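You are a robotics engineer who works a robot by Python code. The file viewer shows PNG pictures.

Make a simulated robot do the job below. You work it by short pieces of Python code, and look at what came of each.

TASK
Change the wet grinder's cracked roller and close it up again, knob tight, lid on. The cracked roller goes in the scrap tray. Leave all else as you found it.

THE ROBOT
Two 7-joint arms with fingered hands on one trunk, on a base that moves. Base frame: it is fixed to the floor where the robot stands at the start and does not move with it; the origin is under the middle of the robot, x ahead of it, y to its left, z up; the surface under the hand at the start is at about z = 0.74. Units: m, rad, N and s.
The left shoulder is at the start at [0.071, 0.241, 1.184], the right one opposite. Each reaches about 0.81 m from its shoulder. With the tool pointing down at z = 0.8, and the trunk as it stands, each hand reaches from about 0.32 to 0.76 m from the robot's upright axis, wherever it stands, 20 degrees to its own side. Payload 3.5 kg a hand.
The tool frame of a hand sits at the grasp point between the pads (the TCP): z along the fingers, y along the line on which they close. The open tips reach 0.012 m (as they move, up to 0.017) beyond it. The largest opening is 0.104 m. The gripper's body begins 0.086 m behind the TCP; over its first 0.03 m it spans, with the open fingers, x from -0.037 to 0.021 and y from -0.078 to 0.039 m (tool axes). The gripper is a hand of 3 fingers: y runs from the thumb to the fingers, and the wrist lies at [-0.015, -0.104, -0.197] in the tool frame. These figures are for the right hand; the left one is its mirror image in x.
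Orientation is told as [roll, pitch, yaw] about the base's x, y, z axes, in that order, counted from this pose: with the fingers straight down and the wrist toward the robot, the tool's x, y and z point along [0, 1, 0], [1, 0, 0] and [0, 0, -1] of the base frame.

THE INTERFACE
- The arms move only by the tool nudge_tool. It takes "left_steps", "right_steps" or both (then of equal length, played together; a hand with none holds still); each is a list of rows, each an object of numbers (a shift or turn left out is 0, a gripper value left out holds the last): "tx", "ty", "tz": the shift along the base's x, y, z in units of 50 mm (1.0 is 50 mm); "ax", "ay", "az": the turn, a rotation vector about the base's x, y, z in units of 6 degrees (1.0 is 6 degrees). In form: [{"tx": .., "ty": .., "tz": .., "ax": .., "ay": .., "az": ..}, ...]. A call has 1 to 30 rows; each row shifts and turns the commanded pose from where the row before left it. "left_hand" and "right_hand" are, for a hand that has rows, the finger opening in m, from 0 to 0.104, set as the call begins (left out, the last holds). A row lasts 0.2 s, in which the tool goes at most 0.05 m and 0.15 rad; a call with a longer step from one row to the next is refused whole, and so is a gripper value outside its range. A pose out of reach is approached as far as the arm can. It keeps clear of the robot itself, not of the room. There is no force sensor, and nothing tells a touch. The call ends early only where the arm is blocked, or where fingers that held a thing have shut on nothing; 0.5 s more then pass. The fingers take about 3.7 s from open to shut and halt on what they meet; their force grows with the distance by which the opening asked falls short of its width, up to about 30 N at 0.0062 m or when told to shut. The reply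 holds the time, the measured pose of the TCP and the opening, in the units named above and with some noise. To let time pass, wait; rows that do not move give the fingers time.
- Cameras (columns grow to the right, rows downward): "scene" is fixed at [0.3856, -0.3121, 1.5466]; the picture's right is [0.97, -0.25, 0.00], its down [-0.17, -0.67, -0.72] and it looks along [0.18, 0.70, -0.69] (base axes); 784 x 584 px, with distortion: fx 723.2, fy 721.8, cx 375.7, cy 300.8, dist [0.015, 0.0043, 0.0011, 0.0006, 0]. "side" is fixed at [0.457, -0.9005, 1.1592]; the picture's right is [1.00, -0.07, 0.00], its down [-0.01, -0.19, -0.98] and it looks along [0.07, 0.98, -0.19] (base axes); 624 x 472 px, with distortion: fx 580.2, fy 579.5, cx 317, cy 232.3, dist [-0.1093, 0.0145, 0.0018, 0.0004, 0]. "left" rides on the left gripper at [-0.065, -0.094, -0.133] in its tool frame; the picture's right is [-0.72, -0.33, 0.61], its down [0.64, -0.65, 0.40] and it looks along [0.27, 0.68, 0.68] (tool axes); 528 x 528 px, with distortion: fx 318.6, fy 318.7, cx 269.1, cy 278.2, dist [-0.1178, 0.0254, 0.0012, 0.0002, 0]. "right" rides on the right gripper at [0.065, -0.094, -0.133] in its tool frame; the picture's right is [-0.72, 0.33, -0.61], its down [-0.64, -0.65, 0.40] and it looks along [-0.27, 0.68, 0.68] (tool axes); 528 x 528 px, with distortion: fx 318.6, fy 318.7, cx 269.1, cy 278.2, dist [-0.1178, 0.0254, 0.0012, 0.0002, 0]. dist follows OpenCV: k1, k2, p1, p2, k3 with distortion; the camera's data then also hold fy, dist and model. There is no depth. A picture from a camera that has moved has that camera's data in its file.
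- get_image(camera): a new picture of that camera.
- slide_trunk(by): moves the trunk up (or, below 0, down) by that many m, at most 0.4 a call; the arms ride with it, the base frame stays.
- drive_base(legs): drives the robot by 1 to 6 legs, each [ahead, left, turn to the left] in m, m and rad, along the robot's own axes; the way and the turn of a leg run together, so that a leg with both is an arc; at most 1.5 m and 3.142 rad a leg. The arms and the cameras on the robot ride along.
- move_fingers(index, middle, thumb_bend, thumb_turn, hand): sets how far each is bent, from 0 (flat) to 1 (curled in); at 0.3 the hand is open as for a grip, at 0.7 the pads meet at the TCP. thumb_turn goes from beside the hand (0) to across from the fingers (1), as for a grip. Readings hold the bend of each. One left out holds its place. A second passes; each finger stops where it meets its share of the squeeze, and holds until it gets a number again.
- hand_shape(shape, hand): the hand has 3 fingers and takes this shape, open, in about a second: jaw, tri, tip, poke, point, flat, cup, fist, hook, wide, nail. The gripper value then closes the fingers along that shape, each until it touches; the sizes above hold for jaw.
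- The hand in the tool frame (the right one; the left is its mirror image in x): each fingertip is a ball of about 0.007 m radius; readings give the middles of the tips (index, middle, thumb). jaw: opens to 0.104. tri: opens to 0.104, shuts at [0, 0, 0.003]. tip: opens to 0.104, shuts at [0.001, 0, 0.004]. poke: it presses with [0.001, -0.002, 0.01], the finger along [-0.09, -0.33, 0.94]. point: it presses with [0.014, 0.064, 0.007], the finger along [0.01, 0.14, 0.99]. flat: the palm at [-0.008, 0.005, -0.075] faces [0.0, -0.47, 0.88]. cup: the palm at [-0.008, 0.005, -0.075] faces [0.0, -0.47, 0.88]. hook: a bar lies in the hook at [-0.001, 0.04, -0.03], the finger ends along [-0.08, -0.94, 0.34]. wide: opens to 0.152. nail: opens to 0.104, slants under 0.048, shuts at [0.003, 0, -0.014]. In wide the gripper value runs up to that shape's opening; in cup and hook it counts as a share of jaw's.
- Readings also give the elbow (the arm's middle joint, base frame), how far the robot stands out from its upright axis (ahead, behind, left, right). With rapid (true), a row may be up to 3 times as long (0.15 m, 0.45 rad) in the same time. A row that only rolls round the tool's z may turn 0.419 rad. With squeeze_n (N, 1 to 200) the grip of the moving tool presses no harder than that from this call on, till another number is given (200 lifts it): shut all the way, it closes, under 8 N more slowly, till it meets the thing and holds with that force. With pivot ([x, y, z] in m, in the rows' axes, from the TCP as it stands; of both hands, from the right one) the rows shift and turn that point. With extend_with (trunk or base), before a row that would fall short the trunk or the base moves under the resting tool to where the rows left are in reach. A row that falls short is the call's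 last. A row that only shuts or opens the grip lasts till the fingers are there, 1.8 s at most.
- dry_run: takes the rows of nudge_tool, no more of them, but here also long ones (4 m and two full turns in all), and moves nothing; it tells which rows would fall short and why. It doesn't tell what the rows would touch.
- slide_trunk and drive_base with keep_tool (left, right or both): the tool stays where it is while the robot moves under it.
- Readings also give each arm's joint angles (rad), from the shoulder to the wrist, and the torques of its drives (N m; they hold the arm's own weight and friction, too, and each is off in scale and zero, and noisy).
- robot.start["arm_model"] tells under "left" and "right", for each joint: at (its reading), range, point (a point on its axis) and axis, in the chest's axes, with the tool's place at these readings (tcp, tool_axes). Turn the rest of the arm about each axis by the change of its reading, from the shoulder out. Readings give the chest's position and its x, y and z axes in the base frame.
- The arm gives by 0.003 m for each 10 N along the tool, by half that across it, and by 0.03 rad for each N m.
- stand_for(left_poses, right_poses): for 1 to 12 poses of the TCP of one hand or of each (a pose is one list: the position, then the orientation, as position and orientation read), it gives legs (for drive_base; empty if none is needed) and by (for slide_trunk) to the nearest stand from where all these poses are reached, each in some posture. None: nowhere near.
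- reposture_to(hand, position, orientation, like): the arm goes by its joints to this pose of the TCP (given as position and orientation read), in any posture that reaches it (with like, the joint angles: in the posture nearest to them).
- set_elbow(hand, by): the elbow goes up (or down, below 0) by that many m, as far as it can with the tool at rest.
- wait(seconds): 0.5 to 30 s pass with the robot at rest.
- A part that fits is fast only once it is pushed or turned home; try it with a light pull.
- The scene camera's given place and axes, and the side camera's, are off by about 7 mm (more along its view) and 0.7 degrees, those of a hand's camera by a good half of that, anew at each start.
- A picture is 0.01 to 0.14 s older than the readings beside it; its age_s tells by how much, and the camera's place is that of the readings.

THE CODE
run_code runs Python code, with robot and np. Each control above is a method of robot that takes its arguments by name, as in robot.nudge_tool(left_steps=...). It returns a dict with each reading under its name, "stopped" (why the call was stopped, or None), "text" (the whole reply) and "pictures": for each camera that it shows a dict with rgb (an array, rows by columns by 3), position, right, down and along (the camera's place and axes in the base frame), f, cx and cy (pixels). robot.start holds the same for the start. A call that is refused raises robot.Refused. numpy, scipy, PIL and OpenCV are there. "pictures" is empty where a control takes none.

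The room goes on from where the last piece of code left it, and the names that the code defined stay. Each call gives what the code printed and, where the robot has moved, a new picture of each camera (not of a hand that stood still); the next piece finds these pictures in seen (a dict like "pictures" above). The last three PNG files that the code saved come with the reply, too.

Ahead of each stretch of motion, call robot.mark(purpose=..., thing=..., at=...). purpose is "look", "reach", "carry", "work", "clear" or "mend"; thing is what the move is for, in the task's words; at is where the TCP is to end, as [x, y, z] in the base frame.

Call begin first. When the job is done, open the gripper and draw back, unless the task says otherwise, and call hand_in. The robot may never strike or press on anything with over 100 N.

Request:
begin()

```text
The code runs in /workdir/runs/start0.
time_s: 0.0
left_position: [0.3979, 0.4259, 1.0355]
left_orientation: [0.0, 0.0, 0.001]
left_opening: 0.1036
left_shape: jaw
left_bend: [0.3, 0.3, 0.3, 0.97]
left_fingertips: [[-0.0064, 0.0586, 0.0029], [0.0113, 0.0591, 0.0042], [0.0003, -0.059, 0.0019]]
left_joint angles: [0.171, 1.025, 0.565, 2.248, 1.15, -1.745, 0.33]
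left_joint torques: [4.87, 10.99, 3.15, 0.96, -0.05, 0.35, 0.09]
left_elbow: [0.0927, 0.5043, 1.0446]
right_position: [0.4442, 0.0492, 1.0796]
right_orientation: [-0.002, 0.001, 0.0]
right_opening: 0.1034
right_shape: jaw
right_bend: [0.3, 0.3, 0.3, 0.97]
right_fingertips: [[0.006, 0.0582, 0.0024], [-0.0117, 0.0585, 0.0032], [0.0, -0.0591, 0.0022]]
right_joint angles: [1.735, 0.065, -1.279, 1.848, -2.143, 1.929, -1.557]
right_joint torques: [12.79, -1.02, 5.79, 0.28, -0.59, 0.01, 0.04]
right_elbow: [0.3757, -0.2355, 1.1965]
trunk travel left (down, up): [-0.281, 0.473]
robot x, y, heading: [-0.0014, 0.0015, 0.003]
stands out: [0.521, 0.24, 0.578, 0.303]
chest position: [0.0525, 0.0014, 1.1879]
chest axes: [[0.9897, 0.0, -0.143], [0.0, 1.0, 0.0], [0.143, 0.0, 0.9897]]
at 0 s; pictures: scene, right, left, side
```

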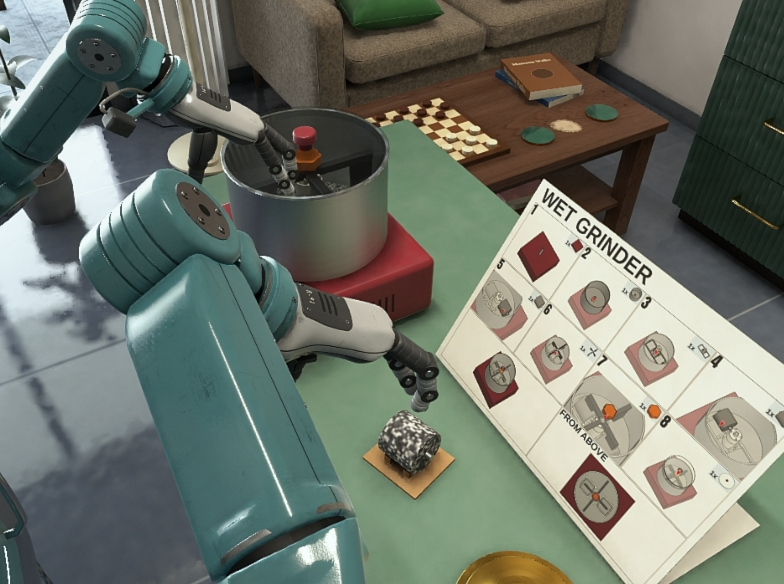

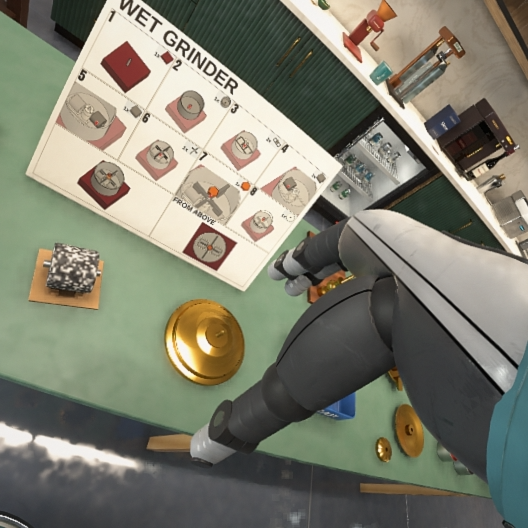

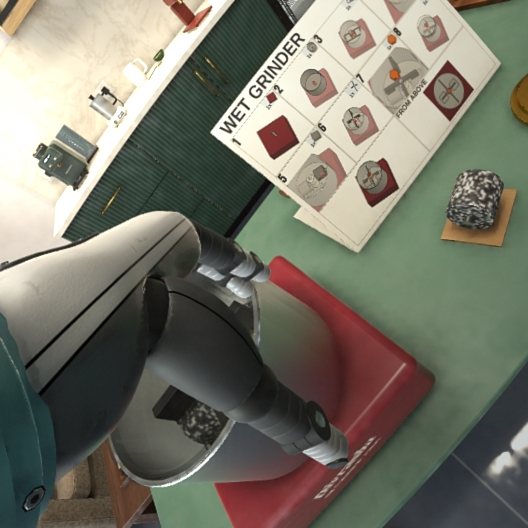

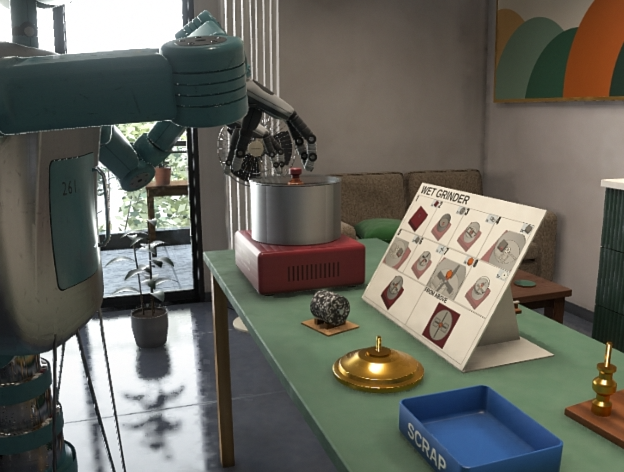

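```python
from PIL import Image
import cv2, json
S=robot.start
print(S.keys())
for k,v in S['pictures'].items():
    print(k,{a:(b if a!='rgb' else b.shape) for a,b in v.items()})
def crop(p,box,s,name):
    im=Image.fromarray(p['rgb'] if isinstance(p,dict) else p).crop(box)
    im=im.resize((int(im.width*s),int(im.height*s)),Image.LANCZOS); im.save(name)
P0=S['pictures']
crop(P0['scene'],(430,170,784,584),3,'a.png')
crop(P0['scene'],(190,80,450,340),4,'b.png')
crop(P0['side'],(200,130,400,340),5,'c.png')
print(json.dumps(S['arm_model'],default=lambda x:np.array(x).tolist()))
```

```text
dict_keys(['stopped', 'text', 'time_s', 'left_position', 'left_orientation', 'left_opening', 'left_shape', 'left_bend', 'left_fingertips', 'left_joint angles', 'left_joint torques', 'left_elbow', 'right_position', 'right_orientation', 'right_opening', 'right_shape', 'right_bend', 'right_fingertips', 'right_joint angles', 'right_joint torques', 'right_elbow', 'trunk travel left (down, up)', 'robot x, y, heading', 'stands out', 'chest position', 'chest axes', 'pictures', 'arm_model'])
scene {'position': array([ 0.3856, -0.3121,  1.5466]), 'right': array([ 0.9695, -0.2452,  0.    ]), 'down': array([-0.1701, -0.6724, -0.7204]), 'along': array([ 0.1767,  0.6984, -0.6936]), 'f': 723.2, 'cx': 375.7, 'cy': 300.8, 'fy': 721.8, 'dist': array([0.015 , 0.0043, 0.0011, 0.0006, 0.    ]), 'model': 'radial', 'age_s': 0.094, 'rgb': (584, 784, 3)}
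right {'position': array([0.3487, 0.1145, 1.2119]), 'right': array([ 0.3263, -0.7192,  0.6133]), 'down': array([-0.6523, -0.641 , -0.4046]), 'along': array([ 0.6841, -0.268 , -0.6783]), 'f': 318.6, 'cx': 269.1, 'cy': 278.2, 'fy': 318.7, 'dist': array([-0.1178,  0.0254,  0.0012,  0.0002,  0.    ]), 'model': 'radial', 'age_s': 0.029, 'rgb': (528, 528, 3)}
left {'position': array([0.3027, 0.3623, 1.1702]), 'right': array([-0.3277, -0.7189, -0.613 ]), 'down': array([-0.6514,  0.6419, -0.4046]), 'along': array([ 0.6843,  0.2667, -0.6786]), 'f': 318.6, 'cx': 269.1, 'cy': 278.2, 'fy': 318.7, 'dist': array([-0.1178,  0.0254,  0.0012,  0.0002,  0.    ]), 'model': 'radial', 'age_s': 0.029, 'rgb': (528, 528, 3)}
side {'position': array([ 0.457 , -0.9005,  1.1592]), 'right': array([ 0.9974, -0.0717,  0.    ]), 'down': array([-0.0139, -0.1941, -0.9809]), 'along': array([ 0.0703,  0.9784, -0.1946]), 'f': 580.2, 'cx': 317.0, 'cy': 232.3, 'fy': 579.5, 'dist': array([-0.1093,  0.0145,  0.0018,  0.0004,  0.    ]), 'model': 'radial', 'age_s': 0.084, 'rgb': (472, 624, 3)}
{"left": {"at": [0.17034, 1.02503, 0.56618, 2.24816, 1.1507, -1.74603, 0.33004], "range": [[-1.15192, 2.96706], [-0.40143, 2.56563], [-2.56563, 2.56563], [0.03491, 2.51327], [-2.86234, 2.86234], [-2.00713, 2.00713], [-3.00197, 3.00197]], "point": [[0.02, 0.1735, 0.0], [0.02, 0.2405, 0.0], [0.028, 0.3179, -0.0463], [0.0682, 0.5063, -0.1372], [0.1312, 0.5021, -0.0681], [0.232, 0.4417, 0.0804], [0.271, 0.4417, 0.0416]], "axis": [[0.0, -1.0, 0.0], [0.9855, 0.0, 0.1695], [-0.088, -0.8548, 0.5115], [0.6508, -0.438, -0.6201], [-0.5325, 0.3188, -0.7841], [-0.2287, -0.9461, -0.2293], [-0.7096, 0.0007, 0.7046]], "slides": [false, false, false, false, false, false, false], "tcp": [0.3635, 0.4265, -0.1], "tool_axes": [[0.0004, 1.0, -0.0006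], [0.9898, -0.0003, 0.1426], [0.1426, -0.0007, -0.9898]]}, "right": {"at": [1.73486, 0.06405, -1.27985, 1.84848, -2.14344, 1.92807, -1.55718], "range": [[-1.15192, 2.96706], [-0.40143, 2.56563], [-2.56563, 2.56563], [0.03491, 2.51327], [-2.86234, 2.86234], [-2.00713, 2.00713], [-3.00197, 3.00197]], "point": [[0.02, -0.1735, 0.0], [0.02, -0.2405, 0.0], [0.1091, -0.2463, 0.0147], [0.3173, -0.2323, 0.0576], [0.3218, -0.1431, 0.0855], [0.2731, 0.0342, 0.1304], [0.3122, 0.0342, 0.0917]], "axis": [[0.0, -1.0, 0.0], [0.1633, 0.0, -0.9866], [0.9846, -0.064, 0.1629], [-0.1745, -0.2863, 0.9421], [-0.2568, 0.9369, 0.2372], [-0.7044, -0.0134, -0.7097], [0.7098, -0.0003, -0.7044]], "slides": [false, false, false, false, false, false, false], "tcp": [0.4047, 0.0493, -0.0499], "tool_axes": [[0.0004, 1.0, 0.0], [0.9897, -0.0004, 0.1429], [0.1429, -0.0001, -0.9897]]}}
at 0 s; pictures: a.png, b.png, c.png
```

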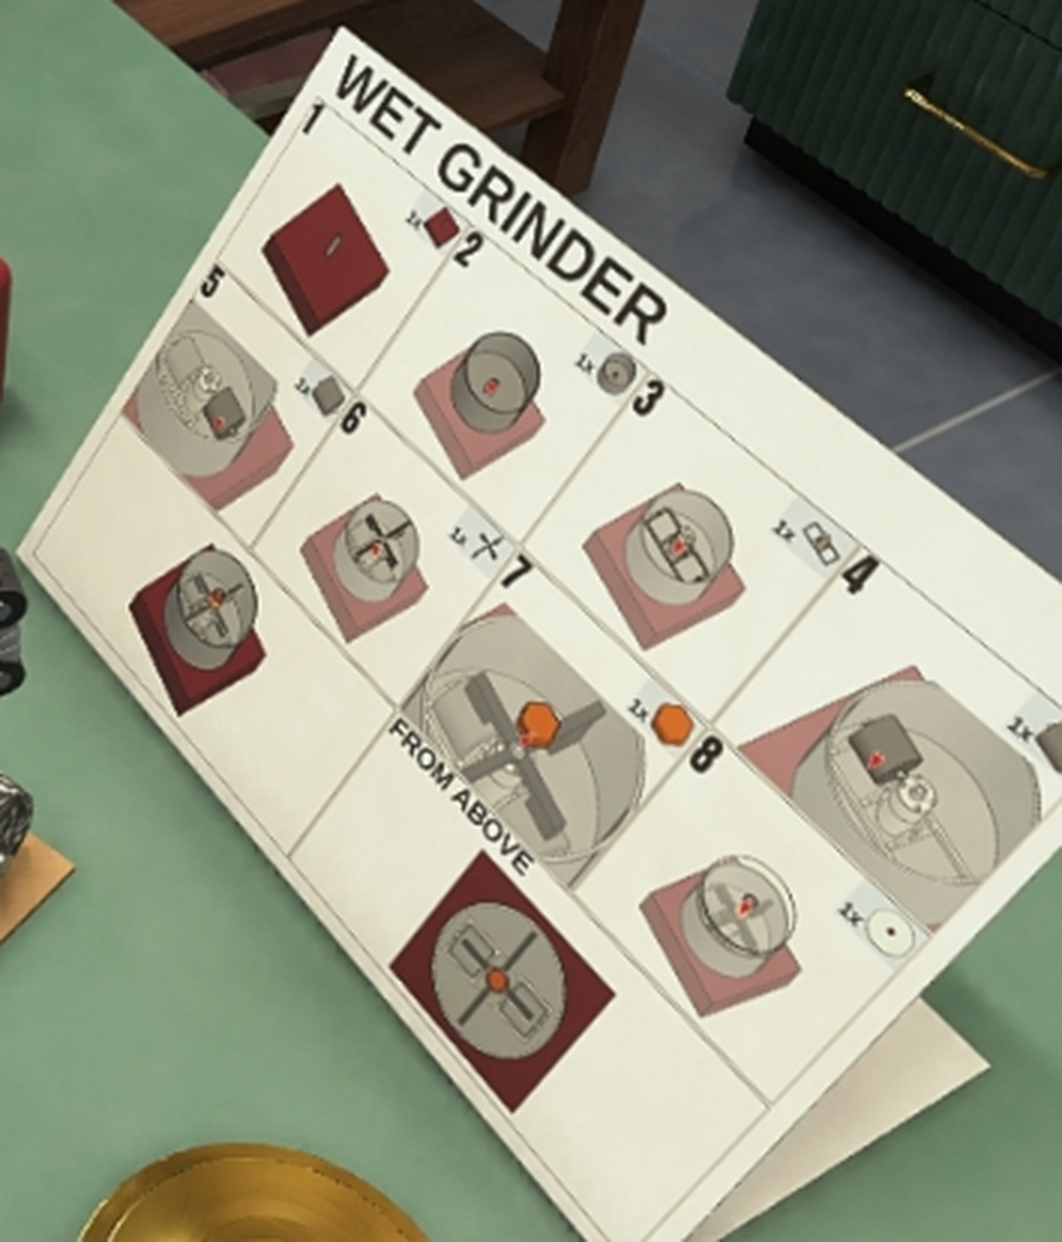

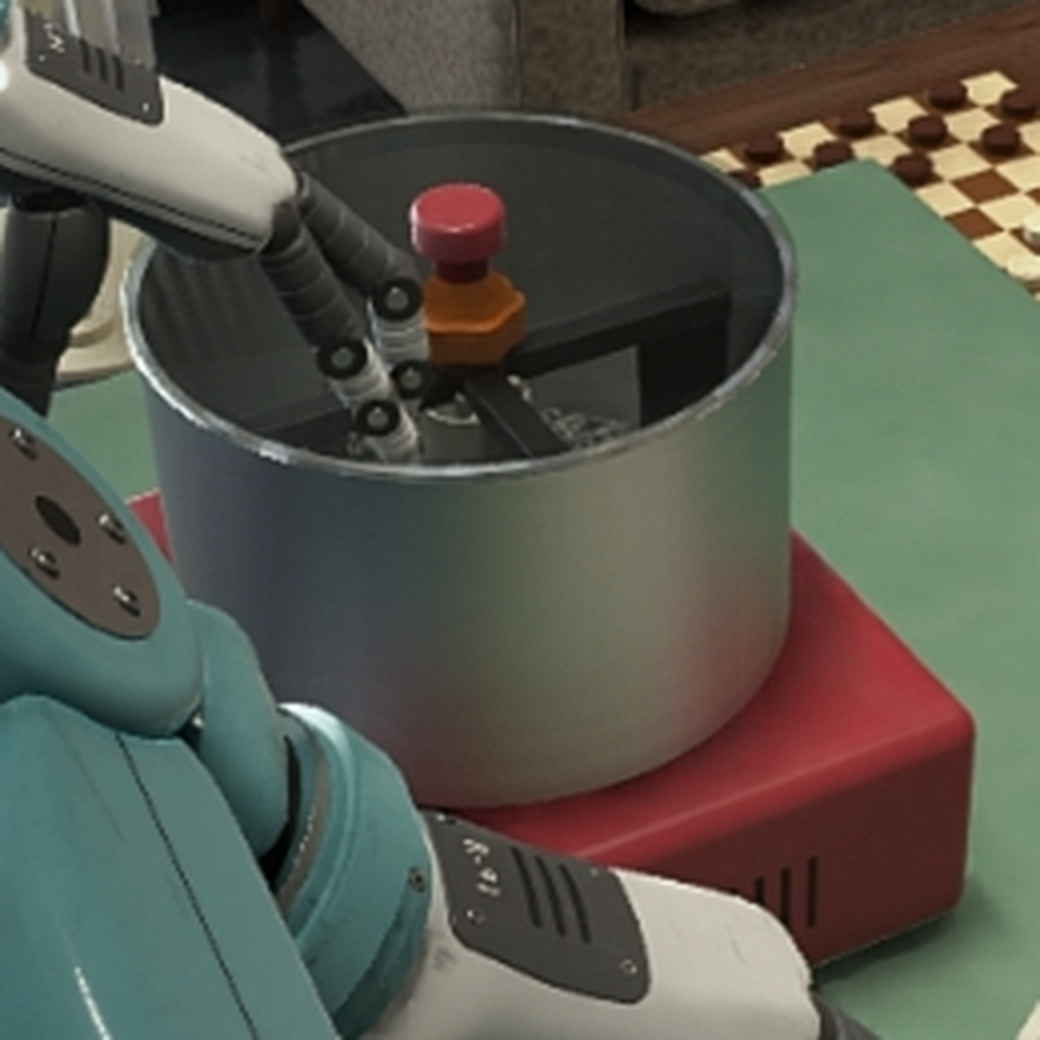

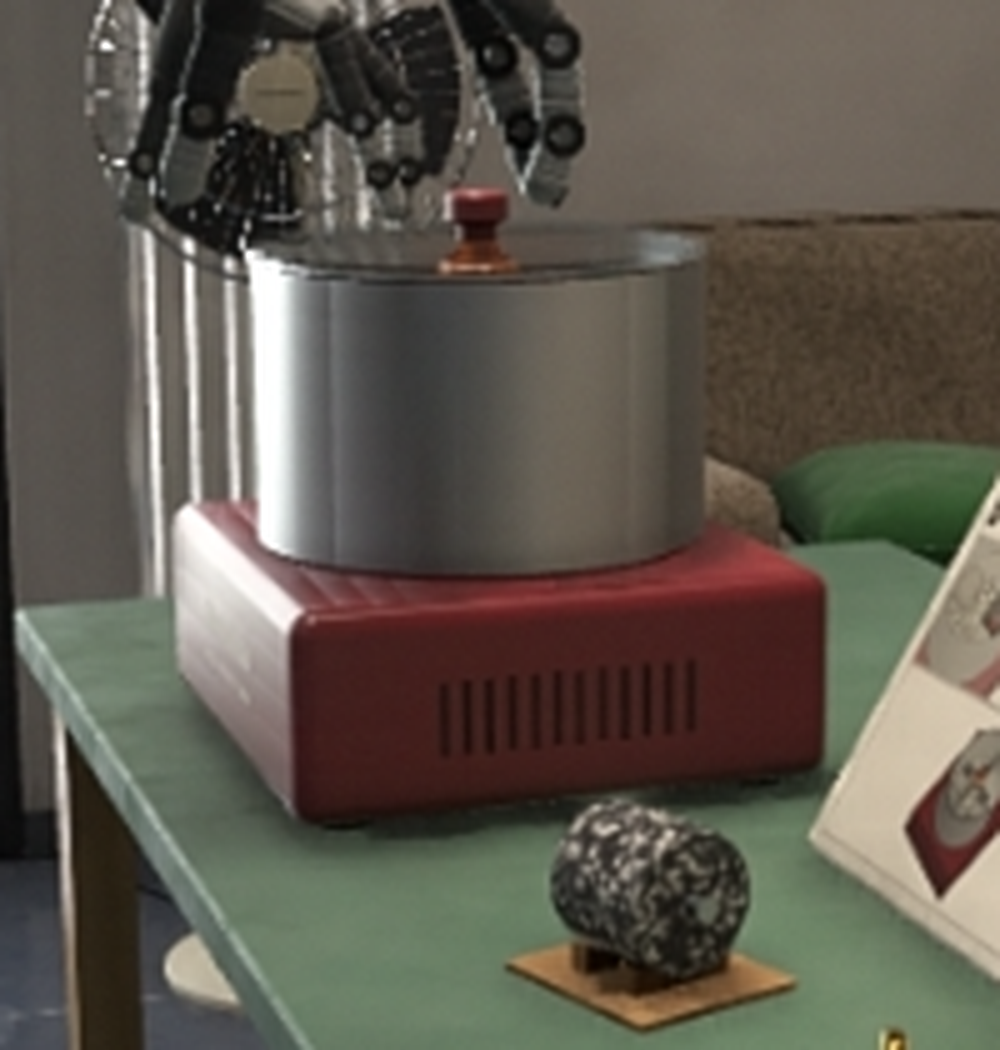

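```python
def KD(p): return np.array([[p['f'],0,p['cx']],[0,p['fy'],p['cy']],[0,0,1.]]),np.array(p['dist'],float)
def Rc(p): return np.array([p['right'],p['down'],p['along']],float)
def ray(p,u,v):
    K,D=KD(p)
    n=cv2.undistortPointsIter(np.array([[[u,v]]],float),K,D,None,None,(3,50,1e-9))[0,0]
    d=Rc(p).T@np.array([n[0],n[1],1]); return np.array(p['position'],float),d/np.linalg.norm(d)
def onz(p,u,v,z):
    o,d=ray(p,u,v); return o+d*(z-o[2])/d[2]
def proj(p,X):
    X=np.atleast_2d(np.array(X,float)); K,D=KD(p)
    Xc=(X-p['position'])@Rc(p).T
    return cv2.projectPoints(Xc,np.zeros(3),np.zeros(3),K,D)[0][:,0]
def tri(obs):
    A=np.zeros((3,3));b=np.zeros(3);L=[]
    for p,u,v in obs:
        o,d=ray(p,u,v);M=np.eye(3)-np.outer(d,d);A+=M;b+=M@o;L.append((o,M))
    X=np.linalg.solve(A,b); return X,[round(float(np.linalg.norm(M@(X-o))),4) for o,M in L]
def avg(cam,n=6):
    ims=[]
    for i in range(n):
        r=robot.get_image(camera=cam); p=r['pictures'][cam]; ims.append(p)
    q=dict(p); q['rgb']=np.clip(np.mean([i['rgb'].astype(float) for i in ims],0),0,255).round().astype(np.uint8)
    for k in ['position','right','down','along']: q[k]=np.mean([i[k] for i in ims],0)
    return q
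np.set_printoptions(precision=4,suppress=True)
A0={c:avg(c,6) for c in ['scene','side','left','right']}
print(robot.get_image(camera='side')['time_s'])
sc=A0['scene'];sd=A0['side'];lf=A0['left'];rt=A0['right']
TL=tri([(sc,543,179),(sd,421.5,183),(lf,211,131)]);BL=tri([(sc,436,355),(sd,362,297),(lf,357,251),(rt,26,173)])
TR=tri([(sd,546,210),(rt,341,164)]);BR=tri([(sd,462,371),(rt,245,291),(lf,501,63)])
print(TL,BL,TR,BR)
tl,bl,tr=TL[0],BL[0],TR[0]
W,H=1600,1100
def rect(p,name):
    uu,vv=np.meshgrid(np.linspace(-.03,1.03,W),np.linspace(-.03,1.03,H))
    X=tl+uu[...,None]*(tr-tl)+vv[...,None]*(bl-tl)
    m=proj(p,X.reshape(-1,3)).reshape(H,W,2).astype(np.float32)
    im=cv2.remap(p['rgb'],m[...,0],m[...,1],cv2.INTER_LANCZOS4); Image.fromarray(im).save(name)
rect(sc,'a.png');rect(rt,'b.png')
crop(lf,(90,240,370,520),4,'c.png')
```

```text
Traceback (most recent call last):
  File "code2", line 28, in <module>
    print(robot.get_image(camera='side')['time_s'])
          ~~~~~~~~~~~~~~~~~~~~~~~~~~~~~~^^^^^^^^^^
KeyError: 'time_s'
at 0 s; pictures: none, as the robot has not moved
```

```python
sc=A0['scene'];sd=A0['side'];lf=A0['left'];rt=A0['right']
TL=tri([(sc,543,179),(sd,421.5,183),(lf,211,131)]);BL=tri([(sc,436,355),(sd,362,297),(lf,357,251),(rt,26,173)])
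TR=tri([(sd,546,210),(rt,341,164)]);BR=tri([(sd,462,371),(rt,245,291),(lf,501,63)])
print(TL,BL,TR,BR)
tl,bl,tr=TL[0],BL[0],TR[0]
W,H=1600,1100
def rect(p,name):
    uu,vv=np.meshgrid(np.linspace(-.03,1.03,W),np.linspace(-.03,1.03,H))
    X=tl+uu[...,None]*(tr-tl)+vv[...,None]*(bl-tl)
    m=proj(p,X.reshape(-1,3)).reshape(H,W,2).astype(np.float32)
    im=cv2.remap(p['rgb'],m[...,0],m[...,1],cv2.INTER_LANCZOS4); Image.fromarray(im).save(name)
rect(sc,'a.png');rect(rt,'b.png')
crop(lf,(90,240,370,520),4,'c.png')
```

```text
(array([0.7914, 0.4055, 1.0052]), [0.0023, 0.0068, 0.0061]) (array([0.6461, 0.3663, 0.7455]), [0.0053, 0.01, 0.0042, 0.0062]) (array([0.9002, 0.005 , 1.0051]), [0.0072, 0.0072]) (array([ 0.7537, -0.0359,  0.7443]), [0.0081, 0.0043, 0.0041])
at 0 s; pictures: a.png, b.png, c.png
```

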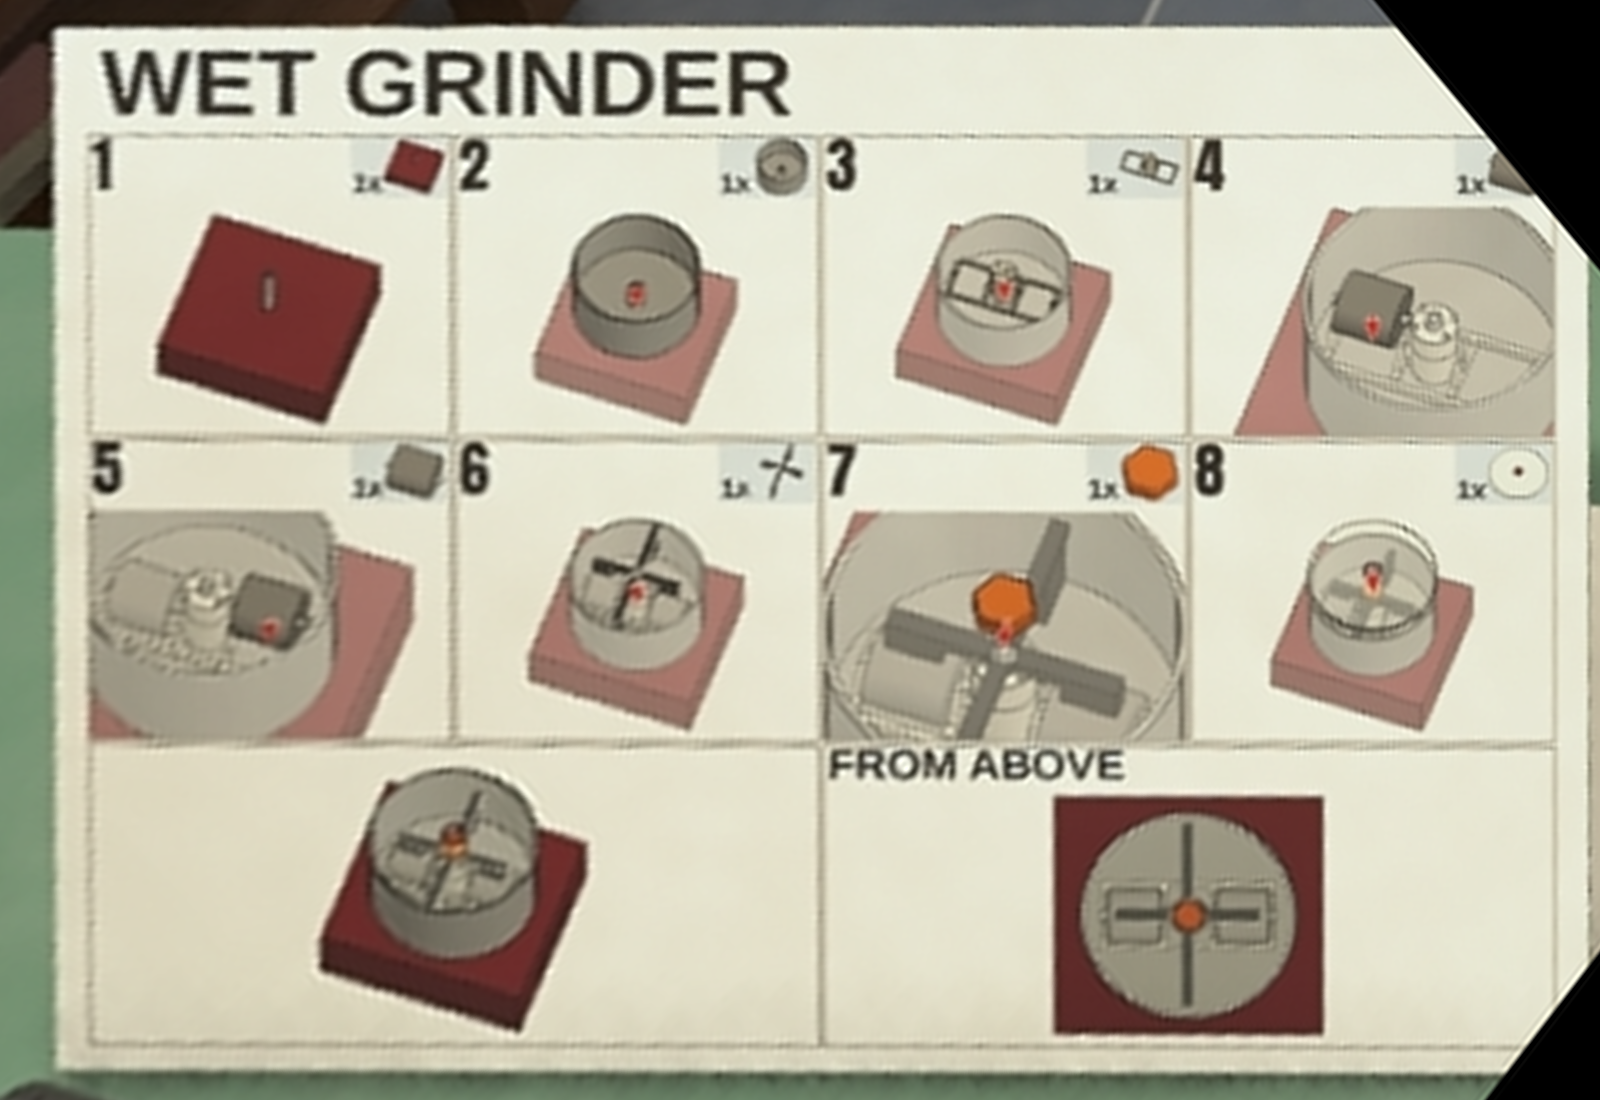

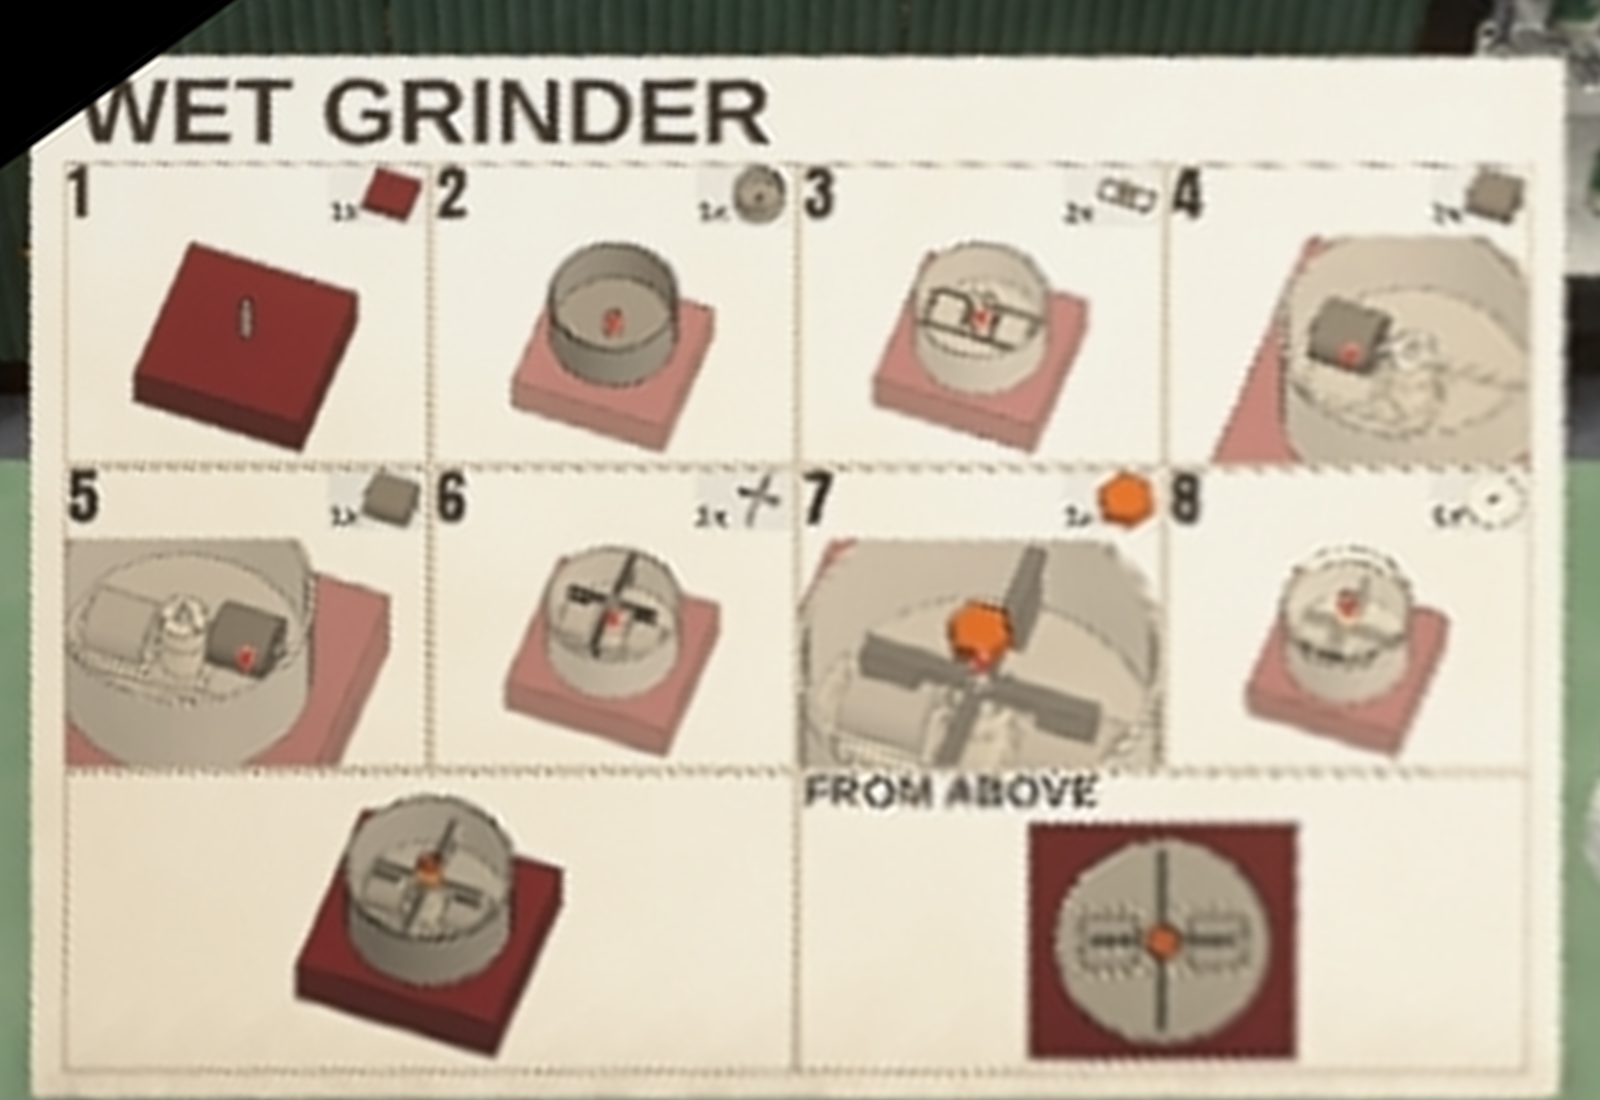

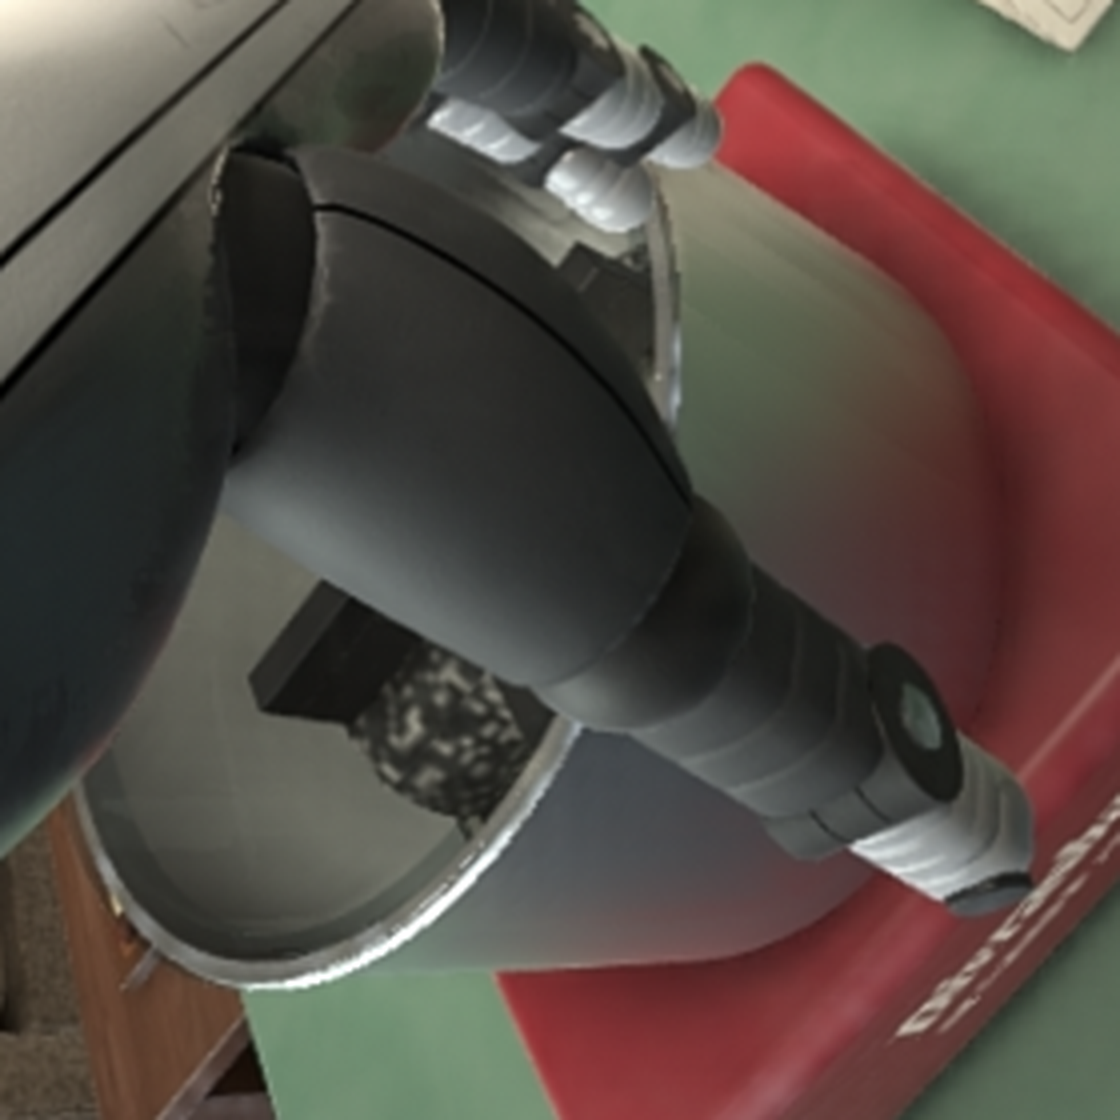

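```python
from PIL import ImageDraw
def gcrop(p,box,s,name,step=10,gamma=1.0,pts=None,lines=None):
    a=p['rgb'] if isinstance(p,dict) else p
    if gamma!=1: a=(255*(a/255.)**gamma).astype(np.uint8)
    im=Image.fromarray(a).crop(box)
    im=im.resize((int(im.width*s),int(im.height*s)),Image.BICUBIC); d=ImageDraw.Draw(im)
    f=lambda u,v:((u-box[0]+.5)*s,(v-box[1]+.5)*s)
    for u in range((box[0]//step+1)*step,box[2],step):
        x=f(u,0)[0]; d.line([(x,0),(x,8)],fill=(255,255,0)); d.text((x-8,9),str(u),fill=(255,255,0))
    for v in range((box[1]//step+1)*step,box[3],step):
        y=f(0,v)[1]; d.line([(0,y),(8,y)],fill=(255,255,0)); d.text((10,y-5),str(v),fill=(255,255,0))
    if pts is not None:
        for u,v in pts:
            x,y=f(u,v); d.ellipse([x-2,y-2,x+2,y+2],fill=(0,255,255))
    if lines is not None:
        for L in lines: d.line([f(u,v) for u,v in L],fill=(0,255,0))
    im.save(name)
print('lidknob',tri([(sc,304.5,132),(sd,295.5,168.5)]))
print('roller',tri([(sc,409,441),(sd,330,307.5),(lf,475,199),(rt,73,268)]))
print('brass',tri([(sd,378.5,337),(rt,219,336)]))
for n,(u,v) in dict(a=(400,402),b=(484,385),c=(563,443)).items(): print('scrap',onz(sd,u,v,0.785))
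for u,v in [(203,252),(378,238),(350,471),(623,353)]: print('table',onz(sd,u,v,0.74))
for u,v in [(408,121),(203,179),(363,560)]: print('table sc',onz(sc,u,v,0.74))
for u,v in [(0,376),(180,428),(480,497),(0,14),(70,55)]: print('table rt',onz(rt,u,v,0.74))
print('base',tri([(sc,432,260),(sd,364,245),(lf,278,257)]),tri([(sd,260,254),(lf,412,362)]))
gcrop(rt,(10,220,130,330),8,'a.png');gcrop(sc,(350,395,470,510),8,'b.png');gcrop(lf,(425,155,528,260),8,'c.png')
```

```text
lidknob (array([0.5055, 0.547 , 1.0341]), [0.0018, 0.0018])
roller (array([0.557 , 0.204 , 0.7789]), [0.0036, 0.0083, 0.0044, 0.0052])
brass (array([ 0.6108, -0.018 ,  0.8016]), [0.012, 0.012])
scrap [ 0.6194 -0.1975  0.785 ]
scrap [ 0.7503 -0.1588  0.785 ]
scrap [ 0.791  -0.3194  0.785 ]
table [0.2235 0.9121 0.74  ]
table [0.8165 1.0883 0.74  ]
table [ 0.5416 -0.2823  0.74  ]
table [1.0896 0.027  0.74  ]
table sc [0.7971 1.029  0.74  ]
table sc [0.3489 0.9152 0.74  ]
table sc [0.4693 0.0796 0.74  ]
table rt [0.4039 0.1774 0.74  ]
table rt [ 0.4708 -0.052   0.74  ]
table rt [ 0.7257 -1.0148  0.74  ]
table rt [0.8756 0.6719 0.74  ]
table rt [0.9266 0.5522 0.74  ]
base (array([0.6649, 0.4619, 0.8462]), [0.0038, 0.0099, 0.0097]) (array([0.4144, 0.3952, 0.8509]), [0.0054, 0.0054])
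at 0 s; pictures: a.png, b.png, c.png
```

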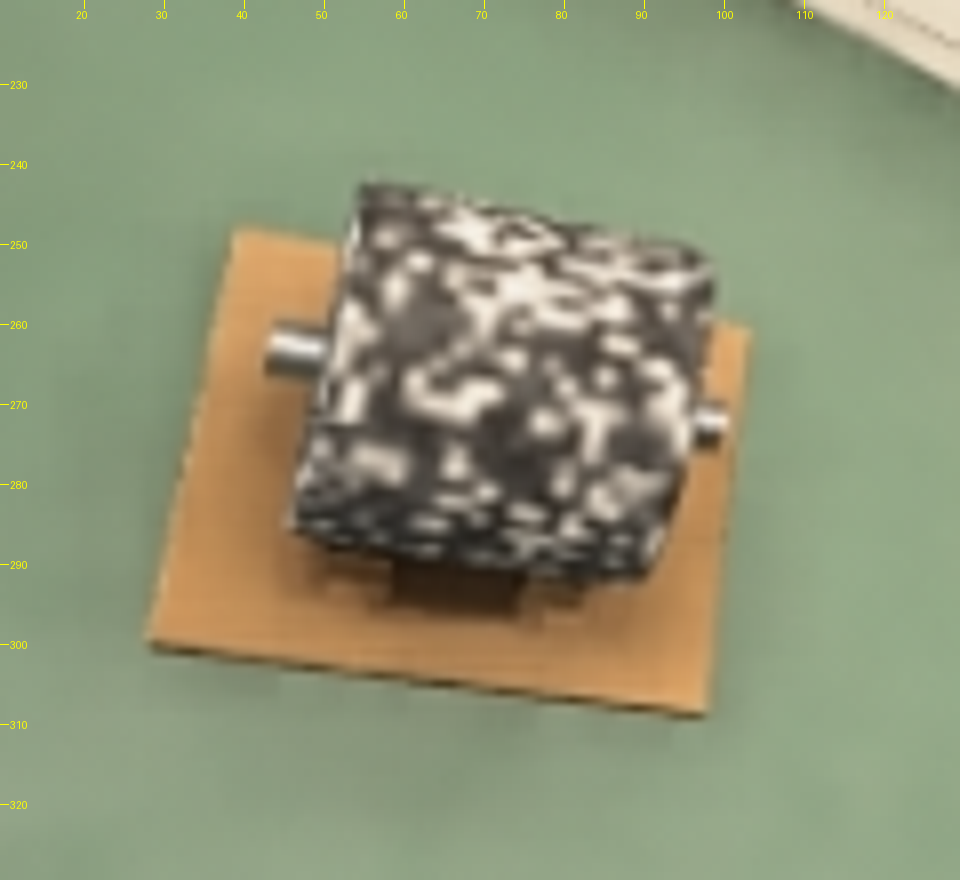

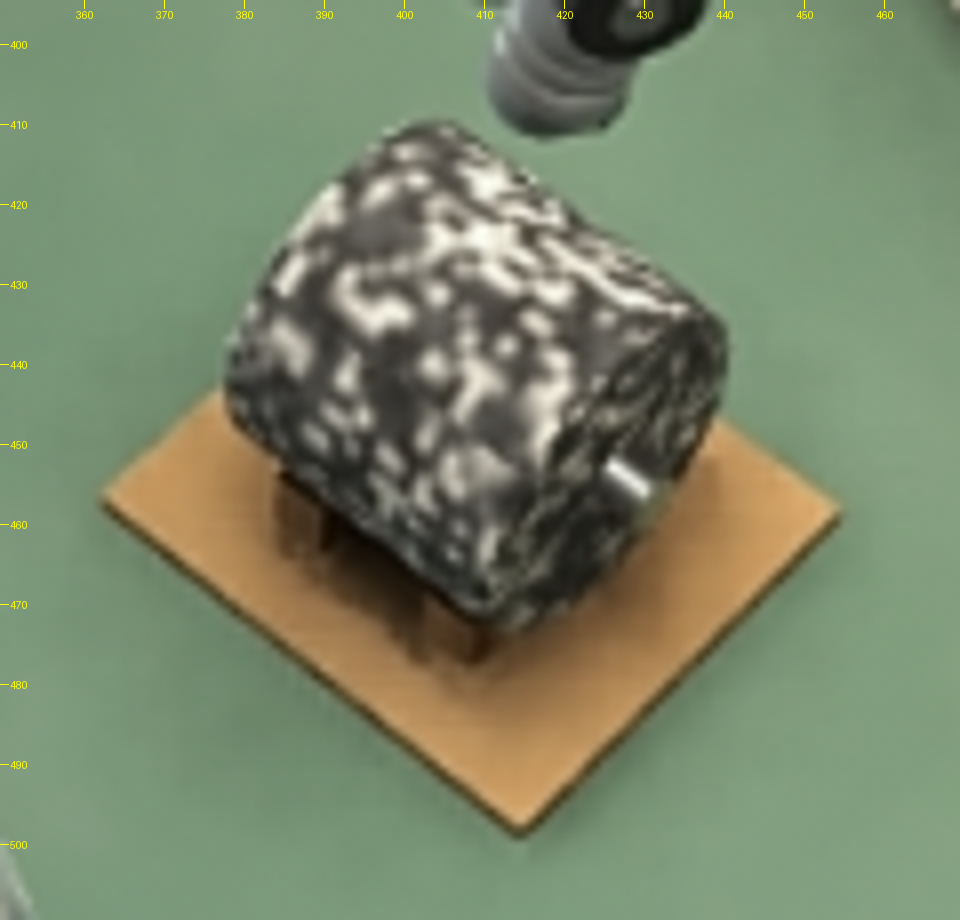

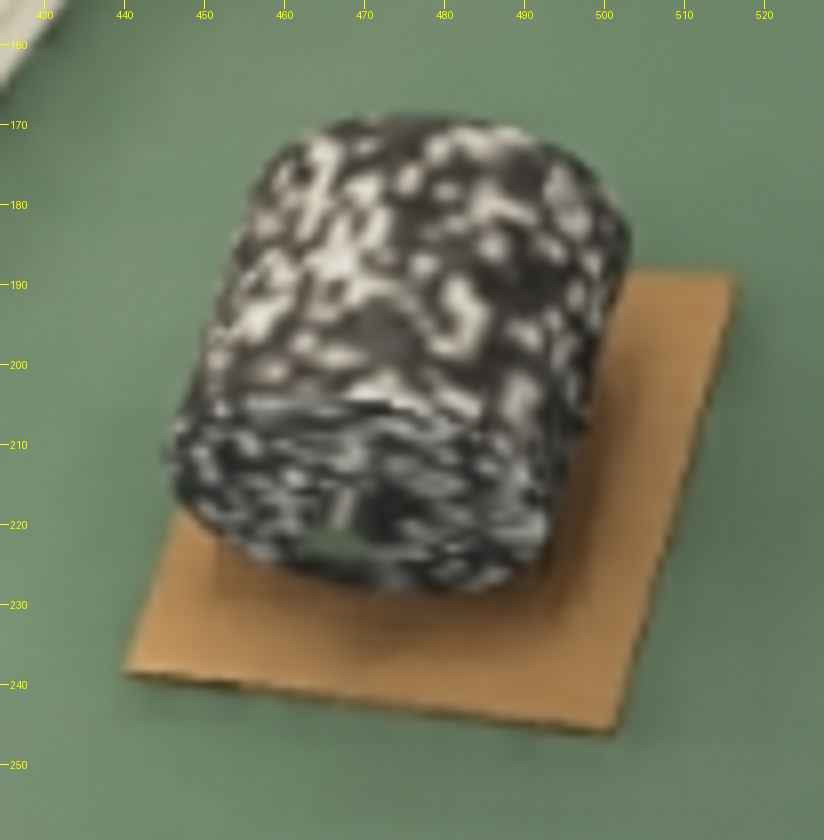

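```python
def mosaic(items,name,r=10,s=12,cols=5):
    n=len(items);rows=(n+cols-1)//cols;w=2*r*s
    M=Image.new('RGB',(cols*w,rows*w))
    for i,(lab,p,u,v) in enumerate(items):
        u0,v0=int(round(u)),int(round(v))
        gcrop(p,(u0-r,v0-r,u0+r,v0+r),s,'/tmp/t.bmp',step=5,pts=[(u,v)])
        im=Image.open('/tmp/t.bmp');ImageDraw.Draw(im).text((w-90,w-14),lab,fill=(255,0,0))
        M.paste(im,((i%cols)*w,(i//cols)*w))
    M.save(name)
C0=dict(sc=sc,sd=sd,lf=lf,rt=rt)
OB={'TL':dict(sc=(543,179),sd=(421.5,183),lf=(211,131)),
'BL':dict(sc=(436,355),sd=(362,297),lf=(357,251),rt=(26,173)),
'TR':dict(sd=(546,210),rt=(341,164)),
'BR':dict(sd=(462,371),rt=(245,291),lf=(501,63)),
'c1':dict(sc=(362,456.3),sd=(300.7,322.7),lf=(501.2,245.8),rt=(27.7,299.5)),
'c2':dict(sc=(414.4,497.8),sd=(327.5,335),lf=(516.8,188.6),rt=(97.8,308.3)),
'c3':dict(sc=(454.6,458.2),sd=(359,326),rt=(103.4,260.6)),
'c4':dict(lf=(440,238.2),rt=(38.8,247.8)),
'foot':dict(sc=(759.5,525),sd=(553,354)),
}
mosaic([(k+' '+c,C0[c],*uv) for k,o in OB.items() for c,uv in o.items()],'a.png',cols=6)
from scipy.spatial.transform import Rotation as Rot
R0=np.array([[0,1,0],[1,0,0],[0,0,-1.]]).T
def Rtool(o): return Rot.from_euler('xyz',o).as_matrix()@R0
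def tips(r,h): return np.array(r[h+'_position'])+np.array(r[h+'_fingertips'])@Rtool(r[h+'_orientation']).T
it=[]
for h in ['left','right']:
    T=tips(S,h)
    for c in ['sc','sd','lf' if h=='left' else 'rt']:
        for i,uv in enumerate(proj(C0[c],T)): it.append((f'{h}{i} {c}',C0[c],*uv))
mosaic(it,'b.png',r=20,s=6,cols=6)
```

```text
at 0 s; pictures: a.png, b.png
```

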